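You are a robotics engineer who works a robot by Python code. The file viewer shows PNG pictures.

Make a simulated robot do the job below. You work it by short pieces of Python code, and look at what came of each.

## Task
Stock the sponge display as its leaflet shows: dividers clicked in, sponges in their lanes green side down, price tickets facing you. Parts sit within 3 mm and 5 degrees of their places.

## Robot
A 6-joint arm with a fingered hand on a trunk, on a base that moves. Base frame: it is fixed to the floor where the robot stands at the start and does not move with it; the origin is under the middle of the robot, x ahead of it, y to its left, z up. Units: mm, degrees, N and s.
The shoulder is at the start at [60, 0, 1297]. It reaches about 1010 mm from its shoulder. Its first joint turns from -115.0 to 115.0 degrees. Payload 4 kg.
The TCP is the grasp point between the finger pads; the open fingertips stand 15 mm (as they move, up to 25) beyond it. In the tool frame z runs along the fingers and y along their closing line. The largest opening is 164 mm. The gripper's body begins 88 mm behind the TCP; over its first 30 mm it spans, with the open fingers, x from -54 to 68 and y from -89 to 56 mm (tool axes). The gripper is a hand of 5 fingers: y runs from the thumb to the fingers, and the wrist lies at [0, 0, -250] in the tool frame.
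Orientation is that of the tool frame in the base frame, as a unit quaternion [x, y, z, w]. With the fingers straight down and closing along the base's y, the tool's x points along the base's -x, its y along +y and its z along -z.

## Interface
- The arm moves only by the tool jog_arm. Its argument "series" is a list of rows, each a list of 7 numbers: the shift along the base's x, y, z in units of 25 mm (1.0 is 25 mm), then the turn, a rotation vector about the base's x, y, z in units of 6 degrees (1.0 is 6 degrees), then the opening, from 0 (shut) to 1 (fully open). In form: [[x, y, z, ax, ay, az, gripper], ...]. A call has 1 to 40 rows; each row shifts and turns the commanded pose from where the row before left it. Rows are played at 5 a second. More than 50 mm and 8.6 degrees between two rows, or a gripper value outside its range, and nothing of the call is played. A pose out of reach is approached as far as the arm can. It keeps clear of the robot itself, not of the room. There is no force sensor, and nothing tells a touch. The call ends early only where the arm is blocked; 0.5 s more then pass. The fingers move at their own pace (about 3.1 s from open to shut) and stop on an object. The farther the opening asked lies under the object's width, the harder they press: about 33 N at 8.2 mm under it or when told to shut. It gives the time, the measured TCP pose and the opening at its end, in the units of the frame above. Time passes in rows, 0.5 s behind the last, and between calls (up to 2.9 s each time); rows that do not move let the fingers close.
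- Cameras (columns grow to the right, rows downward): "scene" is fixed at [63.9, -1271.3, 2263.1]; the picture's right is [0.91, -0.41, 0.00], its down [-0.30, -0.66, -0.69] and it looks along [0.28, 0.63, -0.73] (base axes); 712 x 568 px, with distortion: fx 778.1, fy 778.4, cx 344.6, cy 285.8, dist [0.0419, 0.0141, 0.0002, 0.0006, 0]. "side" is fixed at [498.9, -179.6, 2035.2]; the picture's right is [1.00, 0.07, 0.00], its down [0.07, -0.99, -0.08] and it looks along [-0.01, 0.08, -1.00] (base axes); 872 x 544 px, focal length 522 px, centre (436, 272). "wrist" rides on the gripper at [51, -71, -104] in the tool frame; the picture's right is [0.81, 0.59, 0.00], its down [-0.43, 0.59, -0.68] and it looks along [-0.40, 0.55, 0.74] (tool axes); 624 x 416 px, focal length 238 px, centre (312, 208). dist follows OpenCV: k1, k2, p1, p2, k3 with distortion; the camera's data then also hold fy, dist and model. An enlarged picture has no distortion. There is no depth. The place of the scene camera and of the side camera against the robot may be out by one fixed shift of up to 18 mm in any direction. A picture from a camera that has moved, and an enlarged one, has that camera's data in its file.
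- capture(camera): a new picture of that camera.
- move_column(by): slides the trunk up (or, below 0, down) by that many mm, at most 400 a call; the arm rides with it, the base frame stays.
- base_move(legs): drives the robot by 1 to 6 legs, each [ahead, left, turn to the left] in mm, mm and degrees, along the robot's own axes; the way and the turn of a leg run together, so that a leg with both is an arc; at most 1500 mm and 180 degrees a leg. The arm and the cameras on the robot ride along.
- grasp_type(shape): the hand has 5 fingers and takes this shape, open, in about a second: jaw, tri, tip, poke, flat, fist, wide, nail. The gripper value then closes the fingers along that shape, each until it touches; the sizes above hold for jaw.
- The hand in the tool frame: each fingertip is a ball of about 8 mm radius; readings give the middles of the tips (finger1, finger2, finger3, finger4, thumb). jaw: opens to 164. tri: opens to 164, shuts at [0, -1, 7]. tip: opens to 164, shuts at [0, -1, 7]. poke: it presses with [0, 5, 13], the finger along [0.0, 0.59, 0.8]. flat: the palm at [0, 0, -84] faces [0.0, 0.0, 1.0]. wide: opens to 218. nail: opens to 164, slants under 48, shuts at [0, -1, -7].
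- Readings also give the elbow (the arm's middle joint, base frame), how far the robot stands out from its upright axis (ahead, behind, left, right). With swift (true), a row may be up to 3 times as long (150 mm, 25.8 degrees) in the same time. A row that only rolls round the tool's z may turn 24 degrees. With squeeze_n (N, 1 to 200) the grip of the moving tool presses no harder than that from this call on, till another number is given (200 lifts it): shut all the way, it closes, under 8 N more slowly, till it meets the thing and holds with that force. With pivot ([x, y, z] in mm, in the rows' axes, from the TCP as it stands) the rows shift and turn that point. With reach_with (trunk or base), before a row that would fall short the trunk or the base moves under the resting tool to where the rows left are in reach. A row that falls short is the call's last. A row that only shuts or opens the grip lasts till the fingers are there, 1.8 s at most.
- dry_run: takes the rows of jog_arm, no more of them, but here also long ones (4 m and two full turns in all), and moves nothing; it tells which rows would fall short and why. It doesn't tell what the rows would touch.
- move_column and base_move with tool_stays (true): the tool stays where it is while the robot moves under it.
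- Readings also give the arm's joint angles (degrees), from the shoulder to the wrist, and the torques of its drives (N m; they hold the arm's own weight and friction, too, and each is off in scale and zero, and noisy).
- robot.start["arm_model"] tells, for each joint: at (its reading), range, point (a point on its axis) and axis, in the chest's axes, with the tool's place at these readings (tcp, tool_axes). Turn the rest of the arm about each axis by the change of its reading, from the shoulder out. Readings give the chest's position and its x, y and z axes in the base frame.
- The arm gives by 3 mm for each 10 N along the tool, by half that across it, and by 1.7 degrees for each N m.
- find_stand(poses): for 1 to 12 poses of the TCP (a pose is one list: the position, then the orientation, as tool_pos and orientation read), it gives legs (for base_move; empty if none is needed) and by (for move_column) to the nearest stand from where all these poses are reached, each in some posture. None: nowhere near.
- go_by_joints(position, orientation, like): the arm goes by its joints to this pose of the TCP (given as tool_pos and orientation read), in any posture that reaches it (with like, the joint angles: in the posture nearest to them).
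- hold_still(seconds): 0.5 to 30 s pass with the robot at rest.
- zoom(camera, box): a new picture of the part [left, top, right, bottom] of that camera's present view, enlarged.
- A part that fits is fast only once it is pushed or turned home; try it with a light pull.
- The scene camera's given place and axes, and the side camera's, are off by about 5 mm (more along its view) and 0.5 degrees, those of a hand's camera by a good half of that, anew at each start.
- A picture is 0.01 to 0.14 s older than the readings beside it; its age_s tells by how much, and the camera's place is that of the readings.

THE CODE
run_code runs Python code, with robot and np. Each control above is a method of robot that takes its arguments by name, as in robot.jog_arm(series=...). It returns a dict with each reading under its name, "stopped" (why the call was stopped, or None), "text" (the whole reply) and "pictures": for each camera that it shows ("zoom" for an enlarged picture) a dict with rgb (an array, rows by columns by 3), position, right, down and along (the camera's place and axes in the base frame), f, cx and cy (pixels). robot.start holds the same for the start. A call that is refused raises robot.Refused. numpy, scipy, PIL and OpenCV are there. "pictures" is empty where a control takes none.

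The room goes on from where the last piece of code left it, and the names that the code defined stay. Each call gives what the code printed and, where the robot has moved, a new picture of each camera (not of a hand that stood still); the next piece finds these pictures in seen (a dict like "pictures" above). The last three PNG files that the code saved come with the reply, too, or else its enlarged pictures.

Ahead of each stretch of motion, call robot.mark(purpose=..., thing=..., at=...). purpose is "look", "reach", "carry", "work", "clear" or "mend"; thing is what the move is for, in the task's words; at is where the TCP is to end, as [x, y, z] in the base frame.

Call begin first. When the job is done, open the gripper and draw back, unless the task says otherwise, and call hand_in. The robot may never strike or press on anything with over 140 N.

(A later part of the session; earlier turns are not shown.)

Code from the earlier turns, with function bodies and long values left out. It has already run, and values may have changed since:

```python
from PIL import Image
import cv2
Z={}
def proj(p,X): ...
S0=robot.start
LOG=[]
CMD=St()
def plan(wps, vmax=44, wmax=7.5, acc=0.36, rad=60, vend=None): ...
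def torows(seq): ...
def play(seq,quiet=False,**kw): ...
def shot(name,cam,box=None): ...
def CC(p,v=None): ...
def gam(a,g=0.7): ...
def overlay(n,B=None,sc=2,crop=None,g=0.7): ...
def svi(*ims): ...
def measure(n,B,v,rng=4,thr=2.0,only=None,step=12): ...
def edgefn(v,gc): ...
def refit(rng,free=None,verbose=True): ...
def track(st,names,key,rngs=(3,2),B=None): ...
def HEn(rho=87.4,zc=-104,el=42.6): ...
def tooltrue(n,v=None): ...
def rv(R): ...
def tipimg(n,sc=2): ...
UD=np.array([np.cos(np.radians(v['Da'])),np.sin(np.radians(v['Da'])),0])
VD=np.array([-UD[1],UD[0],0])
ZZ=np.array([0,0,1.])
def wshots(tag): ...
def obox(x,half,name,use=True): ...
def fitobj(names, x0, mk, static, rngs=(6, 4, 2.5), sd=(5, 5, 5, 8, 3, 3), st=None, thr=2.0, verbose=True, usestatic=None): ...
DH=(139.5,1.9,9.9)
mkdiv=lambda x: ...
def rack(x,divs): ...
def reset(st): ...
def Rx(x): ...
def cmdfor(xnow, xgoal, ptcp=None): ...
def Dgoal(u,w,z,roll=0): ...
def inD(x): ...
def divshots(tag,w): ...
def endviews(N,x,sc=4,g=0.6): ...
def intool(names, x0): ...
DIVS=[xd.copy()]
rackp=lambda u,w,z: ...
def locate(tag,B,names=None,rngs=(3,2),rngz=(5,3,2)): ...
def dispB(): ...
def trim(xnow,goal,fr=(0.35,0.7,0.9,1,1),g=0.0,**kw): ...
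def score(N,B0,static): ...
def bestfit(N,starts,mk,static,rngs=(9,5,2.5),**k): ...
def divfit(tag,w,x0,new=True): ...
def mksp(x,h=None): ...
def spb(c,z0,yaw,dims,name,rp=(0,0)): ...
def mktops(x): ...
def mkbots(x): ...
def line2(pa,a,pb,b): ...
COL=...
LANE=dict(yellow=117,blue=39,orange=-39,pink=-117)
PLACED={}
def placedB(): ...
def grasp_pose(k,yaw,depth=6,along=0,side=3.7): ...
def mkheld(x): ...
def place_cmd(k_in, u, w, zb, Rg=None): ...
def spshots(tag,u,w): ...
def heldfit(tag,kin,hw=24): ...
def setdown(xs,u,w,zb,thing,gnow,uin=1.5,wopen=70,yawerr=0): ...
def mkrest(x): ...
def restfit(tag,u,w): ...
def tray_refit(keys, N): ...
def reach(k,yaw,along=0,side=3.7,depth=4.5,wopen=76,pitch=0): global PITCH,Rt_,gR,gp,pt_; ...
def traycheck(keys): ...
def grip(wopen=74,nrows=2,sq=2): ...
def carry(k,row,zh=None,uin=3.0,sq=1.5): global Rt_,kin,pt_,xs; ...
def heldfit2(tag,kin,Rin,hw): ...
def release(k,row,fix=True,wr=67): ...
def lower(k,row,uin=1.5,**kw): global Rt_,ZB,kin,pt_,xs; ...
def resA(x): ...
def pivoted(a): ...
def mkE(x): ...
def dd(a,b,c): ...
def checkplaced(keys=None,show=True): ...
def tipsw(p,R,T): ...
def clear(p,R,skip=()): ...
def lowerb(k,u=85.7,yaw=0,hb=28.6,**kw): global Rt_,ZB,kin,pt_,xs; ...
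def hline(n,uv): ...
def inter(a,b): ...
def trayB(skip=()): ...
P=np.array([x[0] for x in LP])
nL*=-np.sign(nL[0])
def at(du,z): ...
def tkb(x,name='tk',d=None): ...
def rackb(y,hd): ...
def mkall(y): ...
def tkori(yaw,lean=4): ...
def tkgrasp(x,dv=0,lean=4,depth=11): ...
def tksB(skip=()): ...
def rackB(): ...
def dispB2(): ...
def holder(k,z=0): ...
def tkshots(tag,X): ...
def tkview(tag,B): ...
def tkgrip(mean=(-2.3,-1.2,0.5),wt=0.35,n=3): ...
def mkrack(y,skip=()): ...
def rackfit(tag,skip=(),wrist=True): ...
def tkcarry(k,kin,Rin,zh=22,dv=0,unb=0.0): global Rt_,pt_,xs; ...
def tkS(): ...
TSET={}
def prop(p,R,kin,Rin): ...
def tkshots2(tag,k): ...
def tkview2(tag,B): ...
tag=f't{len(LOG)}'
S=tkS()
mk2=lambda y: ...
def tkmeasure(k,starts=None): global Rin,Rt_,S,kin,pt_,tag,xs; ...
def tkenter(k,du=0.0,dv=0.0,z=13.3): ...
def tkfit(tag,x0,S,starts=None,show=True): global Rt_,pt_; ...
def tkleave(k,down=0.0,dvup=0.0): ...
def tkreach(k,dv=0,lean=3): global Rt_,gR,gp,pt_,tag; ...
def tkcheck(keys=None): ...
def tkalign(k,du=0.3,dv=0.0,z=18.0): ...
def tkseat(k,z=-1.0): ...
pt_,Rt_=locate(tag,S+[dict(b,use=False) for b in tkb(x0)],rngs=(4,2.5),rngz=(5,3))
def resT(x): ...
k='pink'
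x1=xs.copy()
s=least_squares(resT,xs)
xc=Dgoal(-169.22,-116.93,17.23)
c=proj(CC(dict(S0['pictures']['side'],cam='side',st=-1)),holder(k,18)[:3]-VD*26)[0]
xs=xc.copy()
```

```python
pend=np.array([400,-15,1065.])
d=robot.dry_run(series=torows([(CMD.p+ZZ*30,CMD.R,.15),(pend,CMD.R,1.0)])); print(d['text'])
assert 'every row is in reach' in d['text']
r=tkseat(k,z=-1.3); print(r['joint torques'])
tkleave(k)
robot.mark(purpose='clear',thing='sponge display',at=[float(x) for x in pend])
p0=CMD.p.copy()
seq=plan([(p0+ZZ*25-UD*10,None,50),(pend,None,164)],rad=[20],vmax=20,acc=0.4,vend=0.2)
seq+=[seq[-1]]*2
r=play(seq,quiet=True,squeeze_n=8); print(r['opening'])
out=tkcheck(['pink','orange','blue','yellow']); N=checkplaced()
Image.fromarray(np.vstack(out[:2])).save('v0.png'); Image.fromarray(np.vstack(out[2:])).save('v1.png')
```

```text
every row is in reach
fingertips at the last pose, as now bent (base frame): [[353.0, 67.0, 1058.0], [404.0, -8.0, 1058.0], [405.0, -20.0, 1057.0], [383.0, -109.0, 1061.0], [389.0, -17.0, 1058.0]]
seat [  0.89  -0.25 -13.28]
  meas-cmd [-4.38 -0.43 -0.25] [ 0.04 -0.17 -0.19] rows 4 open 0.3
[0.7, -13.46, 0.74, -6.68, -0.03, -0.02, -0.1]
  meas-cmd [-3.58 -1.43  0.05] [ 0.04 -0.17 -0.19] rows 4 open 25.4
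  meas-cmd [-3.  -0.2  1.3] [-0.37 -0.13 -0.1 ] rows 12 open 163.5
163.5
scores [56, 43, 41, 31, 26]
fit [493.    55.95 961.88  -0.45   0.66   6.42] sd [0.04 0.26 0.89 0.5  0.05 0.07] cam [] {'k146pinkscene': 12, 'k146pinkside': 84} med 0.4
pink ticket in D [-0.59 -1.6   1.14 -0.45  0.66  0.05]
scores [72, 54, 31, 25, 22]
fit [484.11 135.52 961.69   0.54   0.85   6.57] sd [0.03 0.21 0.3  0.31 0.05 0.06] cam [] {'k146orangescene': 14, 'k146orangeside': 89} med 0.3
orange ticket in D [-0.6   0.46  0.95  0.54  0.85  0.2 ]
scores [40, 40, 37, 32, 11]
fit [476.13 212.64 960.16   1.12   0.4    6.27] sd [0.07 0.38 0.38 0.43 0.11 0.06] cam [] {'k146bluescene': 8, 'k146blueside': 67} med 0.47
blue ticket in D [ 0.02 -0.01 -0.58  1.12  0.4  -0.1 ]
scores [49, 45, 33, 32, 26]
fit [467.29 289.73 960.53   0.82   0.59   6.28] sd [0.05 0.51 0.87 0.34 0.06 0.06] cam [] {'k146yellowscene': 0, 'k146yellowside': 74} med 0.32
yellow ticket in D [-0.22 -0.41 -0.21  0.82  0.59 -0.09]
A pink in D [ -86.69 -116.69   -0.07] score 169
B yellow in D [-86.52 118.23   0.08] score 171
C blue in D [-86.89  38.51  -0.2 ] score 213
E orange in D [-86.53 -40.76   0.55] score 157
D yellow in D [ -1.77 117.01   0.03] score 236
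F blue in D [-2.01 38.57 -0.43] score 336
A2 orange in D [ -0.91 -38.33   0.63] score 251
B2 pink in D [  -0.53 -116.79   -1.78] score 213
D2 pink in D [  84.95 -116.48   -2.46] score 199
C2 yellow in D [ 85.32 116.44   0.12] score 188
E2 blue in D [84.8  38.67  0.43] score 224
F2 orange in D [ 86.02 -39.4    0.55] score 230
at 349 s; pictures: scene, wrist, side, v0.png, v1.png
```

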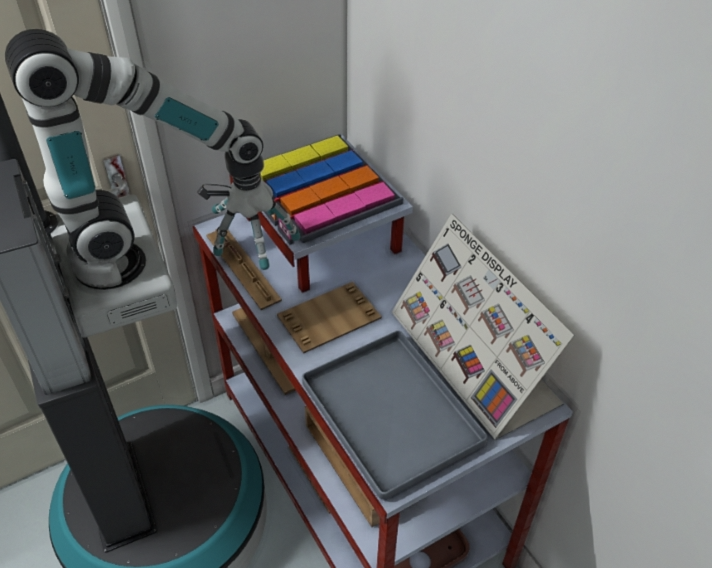

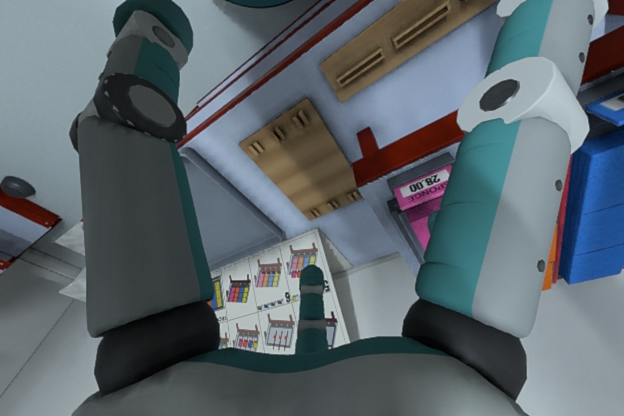

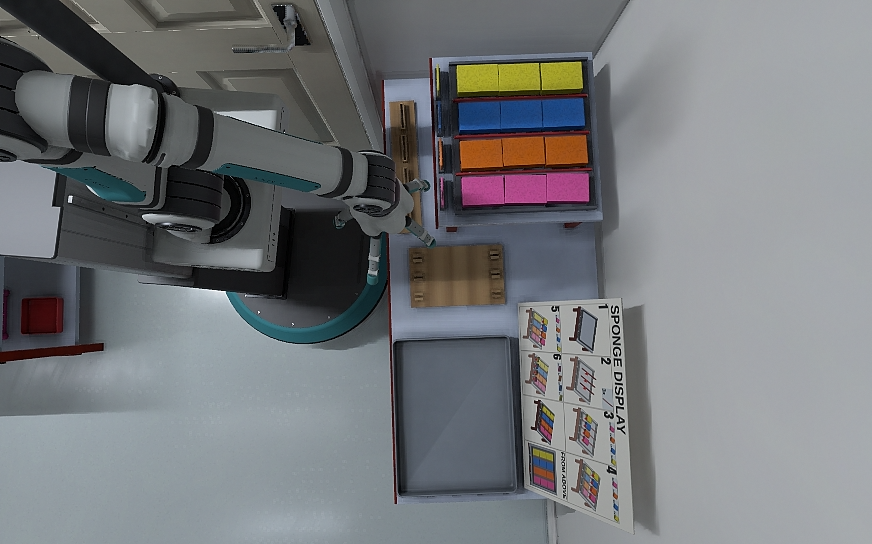

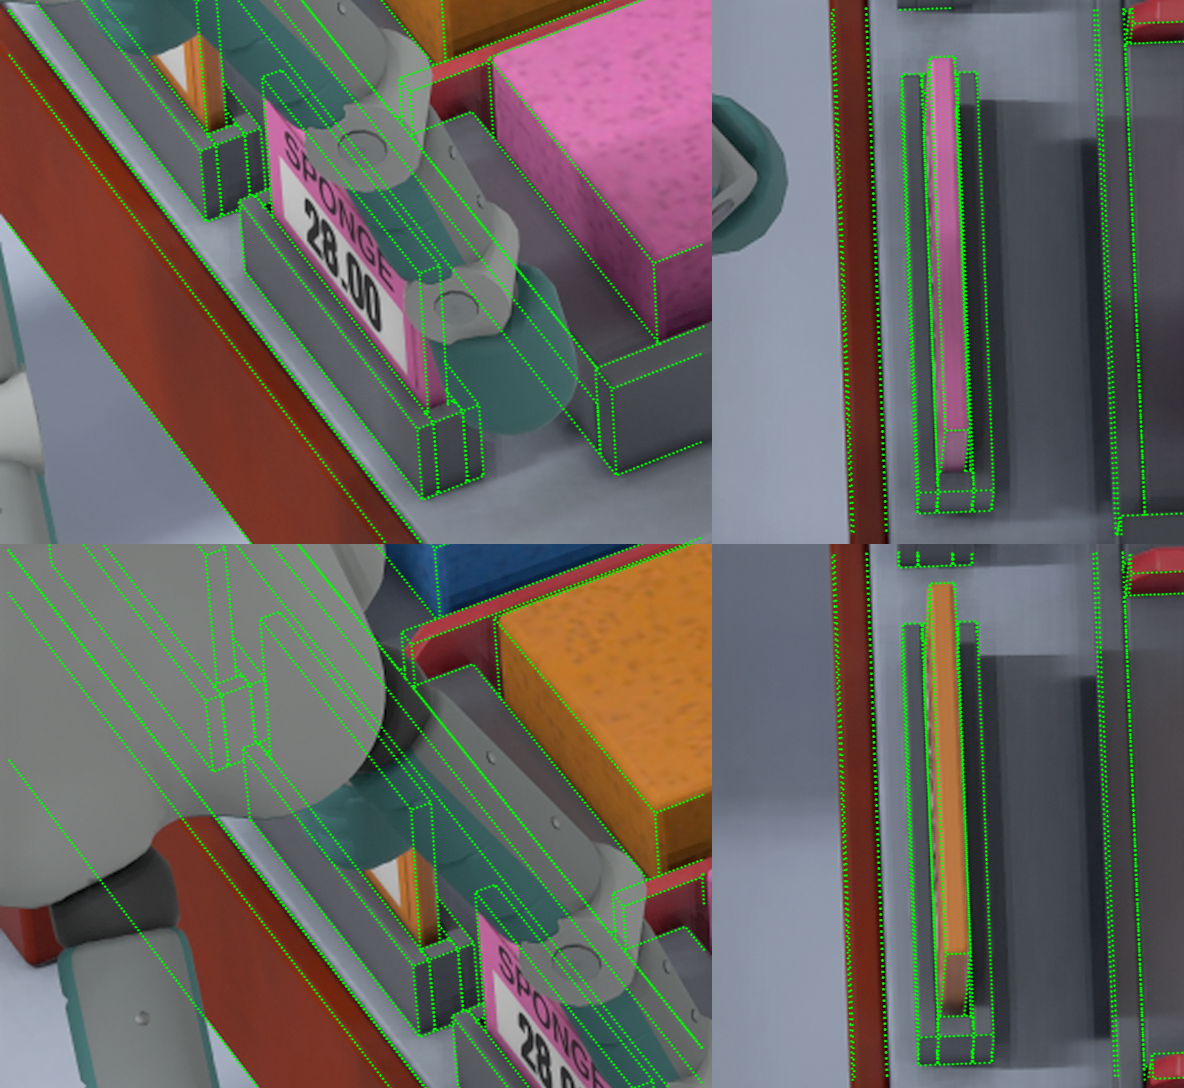

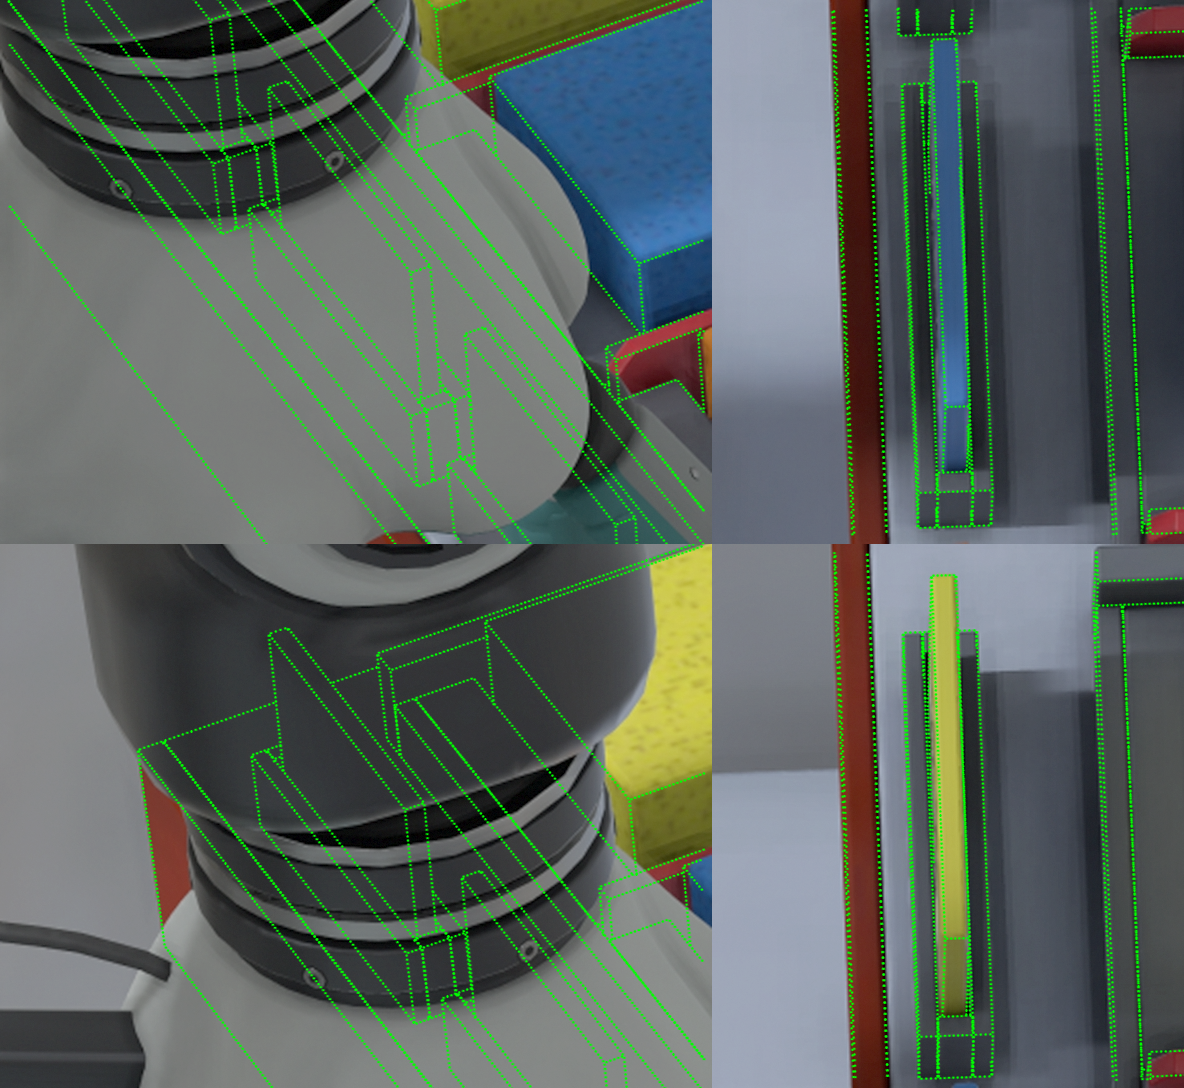

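```python
shot('LF','scene',[465,360,527,430]); shot('LF2','side',[505,435,585,495]); shot('fin','side',[415,45,625,230]); shot('fin2','scene',[235,125,420,260])
# rectify the leaflet in its own plane
e1=P[2]-P[0]; e1/=np.linalg.norm(e1); e2=np.cross(nL,e1); e2*=np.sign(e2[2])
a=np.arange(310,422,0.125); b=np.arange(135,5,-0.125); A,Bb=np.meshgrid(a,b); X=P[0]+A[...,None]*e1+Bb[...,None]*e2
ims=[]
for n in ('LF','LF2'):
    uv=proj(CC(n),X.reshape(-1,3)); uv=np.array(uv).reshape(*A.shape,2).astype(np.float32)-0.5
    ims.append(cv2.remap(gam(Z[n]['rgb'],0.6),uv[...,0],uv[...,1],cv2.INTER_CUBIC))
LR=ims; svi(np.hstack(ims),Z['fin']['rgb'],Z['fin2']['rgb'])
```

```text
at 349 s; pictures: v0.png, v1.png, v2.png
```

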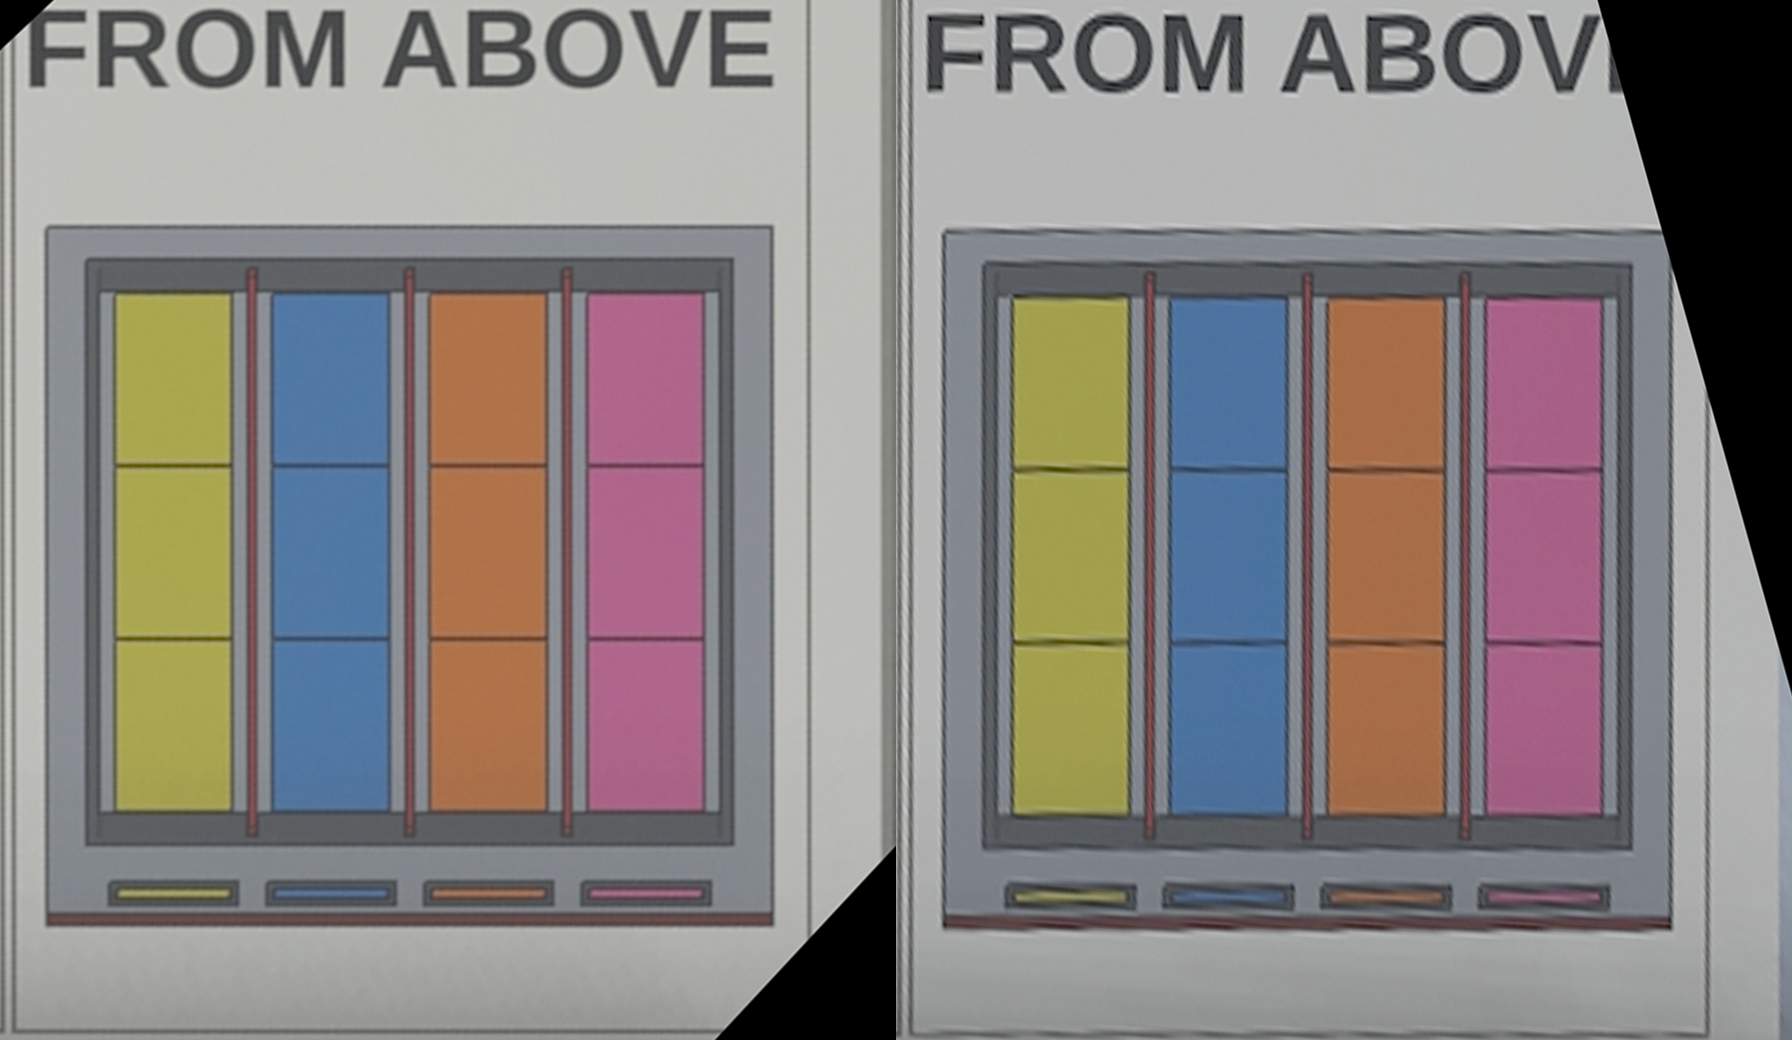

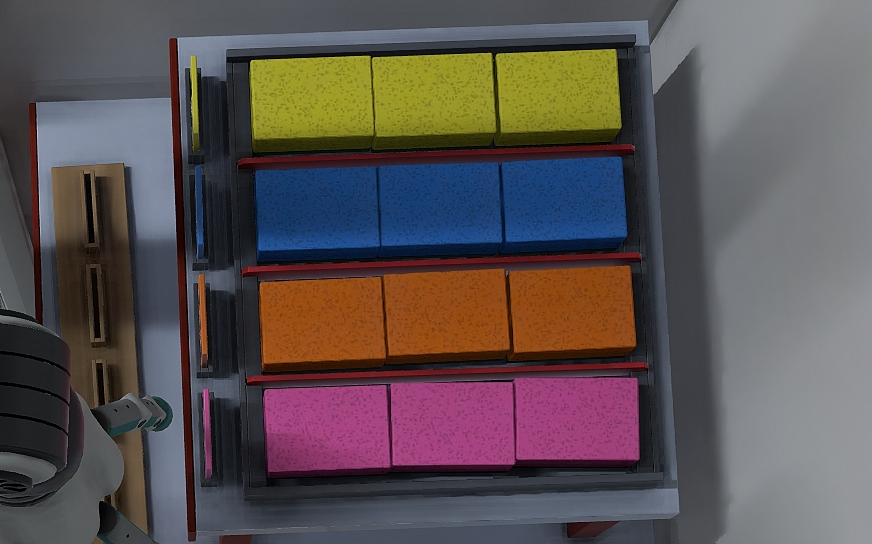

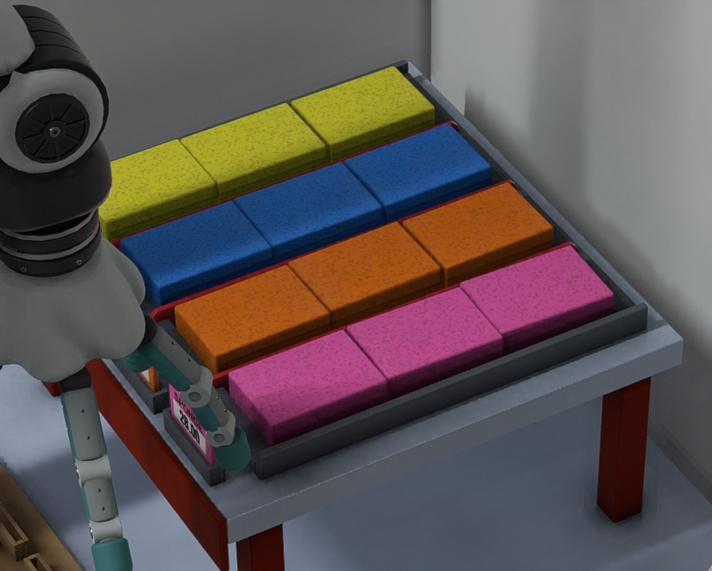

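```python
for kk,x in PLACED.items():
    e=inD(x); u=min((-86,0,86),key=lambda a:abs(a-e[0])); print(kk,COL[kk],'off %.1f mm, %.1f deg'%(np.hypot(e[0]-u,e[1]-LANE[COL[kk]]),abs(e[5])))
Nn=[f'c{len(LOG)}_{i}' for i in range(6)]
for i,x in enumerate(DIVS):
    St=[b for b in dispB2() if b['name']!=f'set{i}']+placedB()
    y=fitobj(Nn,np.array(x),lambda z:[obox(z,DH,'dv')],St,rngs=(4,2.5),sd=(1,1,1,2,1,1),verbose=False); print('divider',inD(y))
a=S0['pictures']['side']['rgb']; b=robot.capture(camera='side')['pictures']['side']['rgb']
svi(cv2.resize(np.hstack([a[40:544,370:650],b[40:544,370:650]]),None,fx=2,fy=2,interpolation=cv2.INTER_CUBIC))
```

```text
A pink off 0.8 mm, 0.1 deg
B yellow off 1.3 mm, 0.1 deg
C blue off 1.0 mm, 0.2 deg
E orange off 1.8 mm, 0.5 deg
D yellow off 1.8 mm, 0.0 deg
F blue off 2.1 mm, 0.4 deg
A2 orange off 1.1 mm, 0.6 deg
B2 pink off 0.6 mm, 1.8 deg
D2 pink off 1.2 mm, 2.5 deg
C2 yellow off 0.9 mm, 0.1 deg
E2 blue off 1.2 mm, 0.4 deg
F2 orange off 0.4 mm, 0.6 deg
divider [-0.66 78.4   7.27 -6.06  0.   -0.01]
divider [-0.63  0.02 10.01 -0.34 -0.01  0.01]
divider [ -0.64 -79.12   9.93  -6.82   0.15  -0.04]
at 349 s; pictures: v0.png
```

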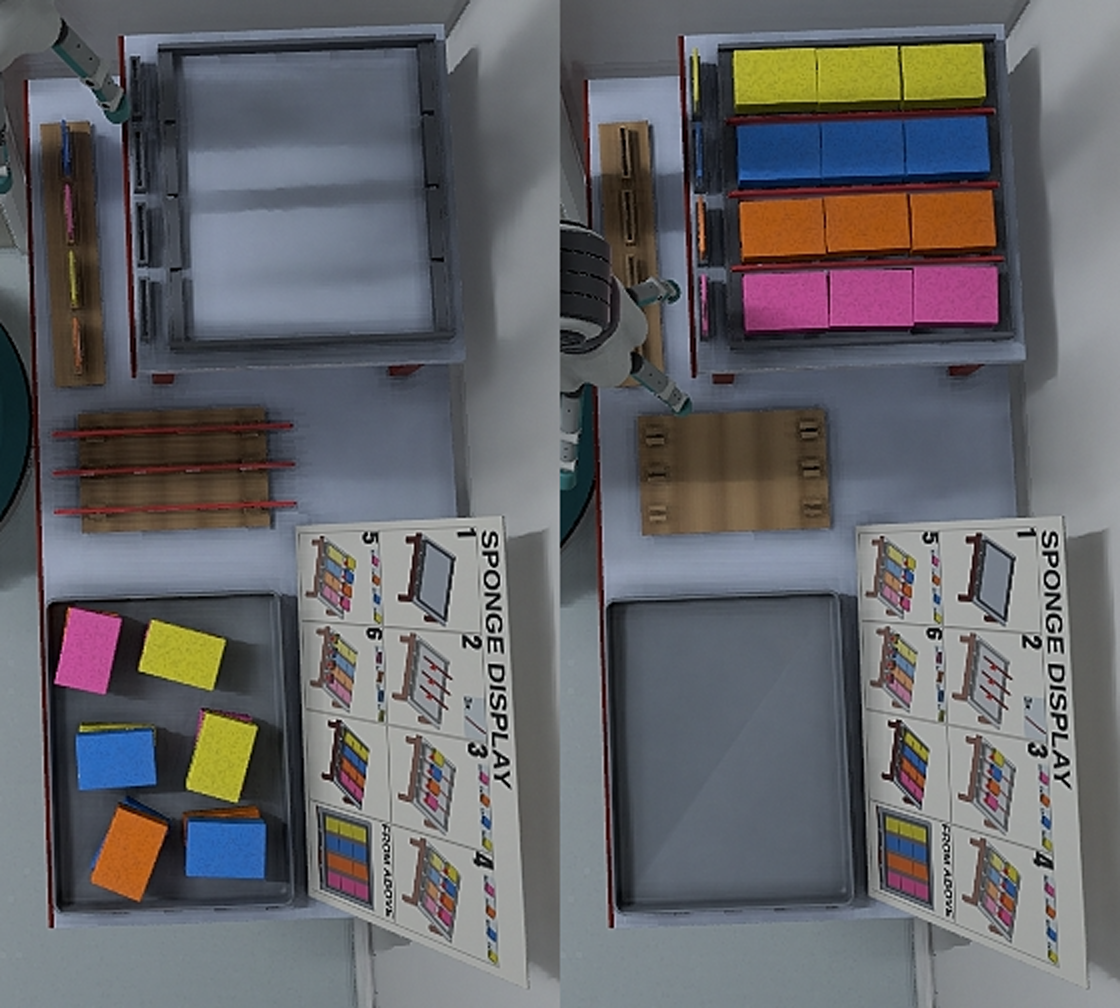

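```python
for x in DIVS: print(inD(np.array(x)))
B=dispB2()+placedB()+[b for kk,x in TSET.items() for b in tkb(x,'set'+kk)]; rows=[]
for v_ in (78,0,-78):
    row=[]
    for u_ in (-134,134):
        c=proj(CC(dict(S0['pictures']['side'],cam='side',st=-1)),Dgoal(u_,v_,12)[:3])[0]; n=f'de{v_}{u_}'; shot(n,'side',[float(c[0]-20),float(c[1]-12.5),float(c[0]+20),float(c[1]+12.5)])
        H,Wd=Z[n]['rgb'].shape[:2]; sl_=np.s_[H//2-90:H//2+90,Wd//2-110:Wd//2+110]
        row+=[cv2.resize(gam(Z[n]['rgb'],0.6)[sl_],None,fx=1.6,fy=1.6,interpolation=cv2.INTER_CUBIC),cv2.resize(overlay(n,B,sc=1,g=0.6)[sl_],None,fx=1.6,fy=1.6,interpolation=cv2.INTER_CUBIC)]
    rows.append(np.hstack(row))
rs=[]
for v_ in (78,0,-78):
    c=proj(CC(dict(S0['pictures']['scene'],cam='scene',st=-1)),Dgoal(134,v_,12)[:3])[0]; n=f'ds{v_}'; shot(n,'scene',[float(c[0]-15),float(c[1]-12),float(c[0]+15),float(c[1]+12)])
    rs.append(overlay(n,B,sc=1,g=0.6)[130:440,170:540])
svi(np.vstack(rows),np.hstack(rs))
```

```text
[-0.54 78.11 10.06  1.3   0.07  0.07]
[-0.65 -0.04 10.15  0.48  0.01  0.01]
[ -0.54 -78.02  10.05   0.71   0.05  -0.1 ]
at 349 s; pictures: v0.png, v1.png
```

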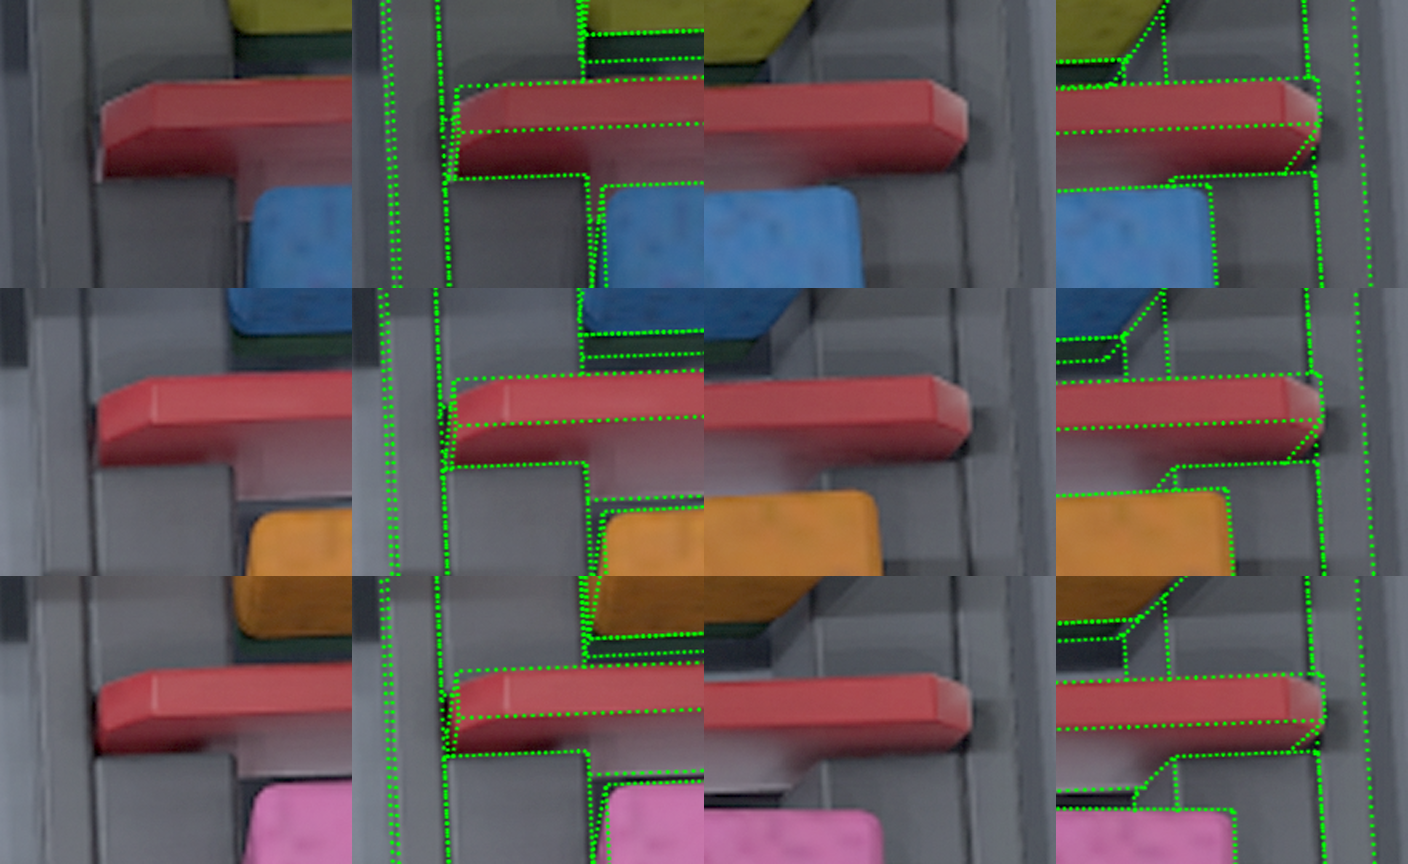

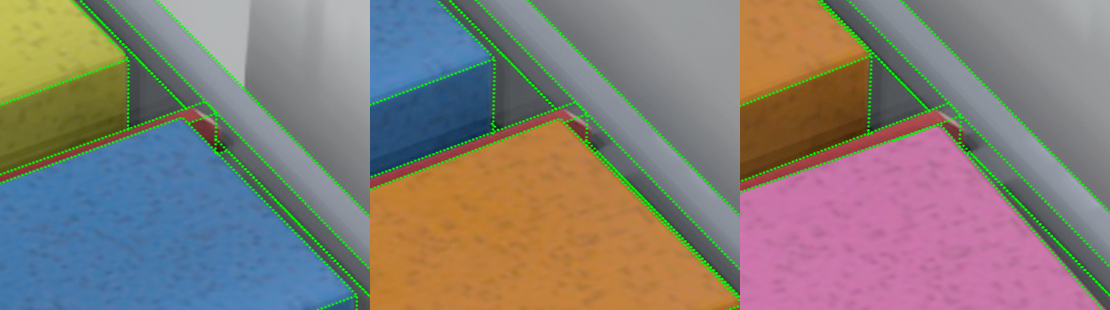

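Request:
hand_in()

```text
Handed in.
```

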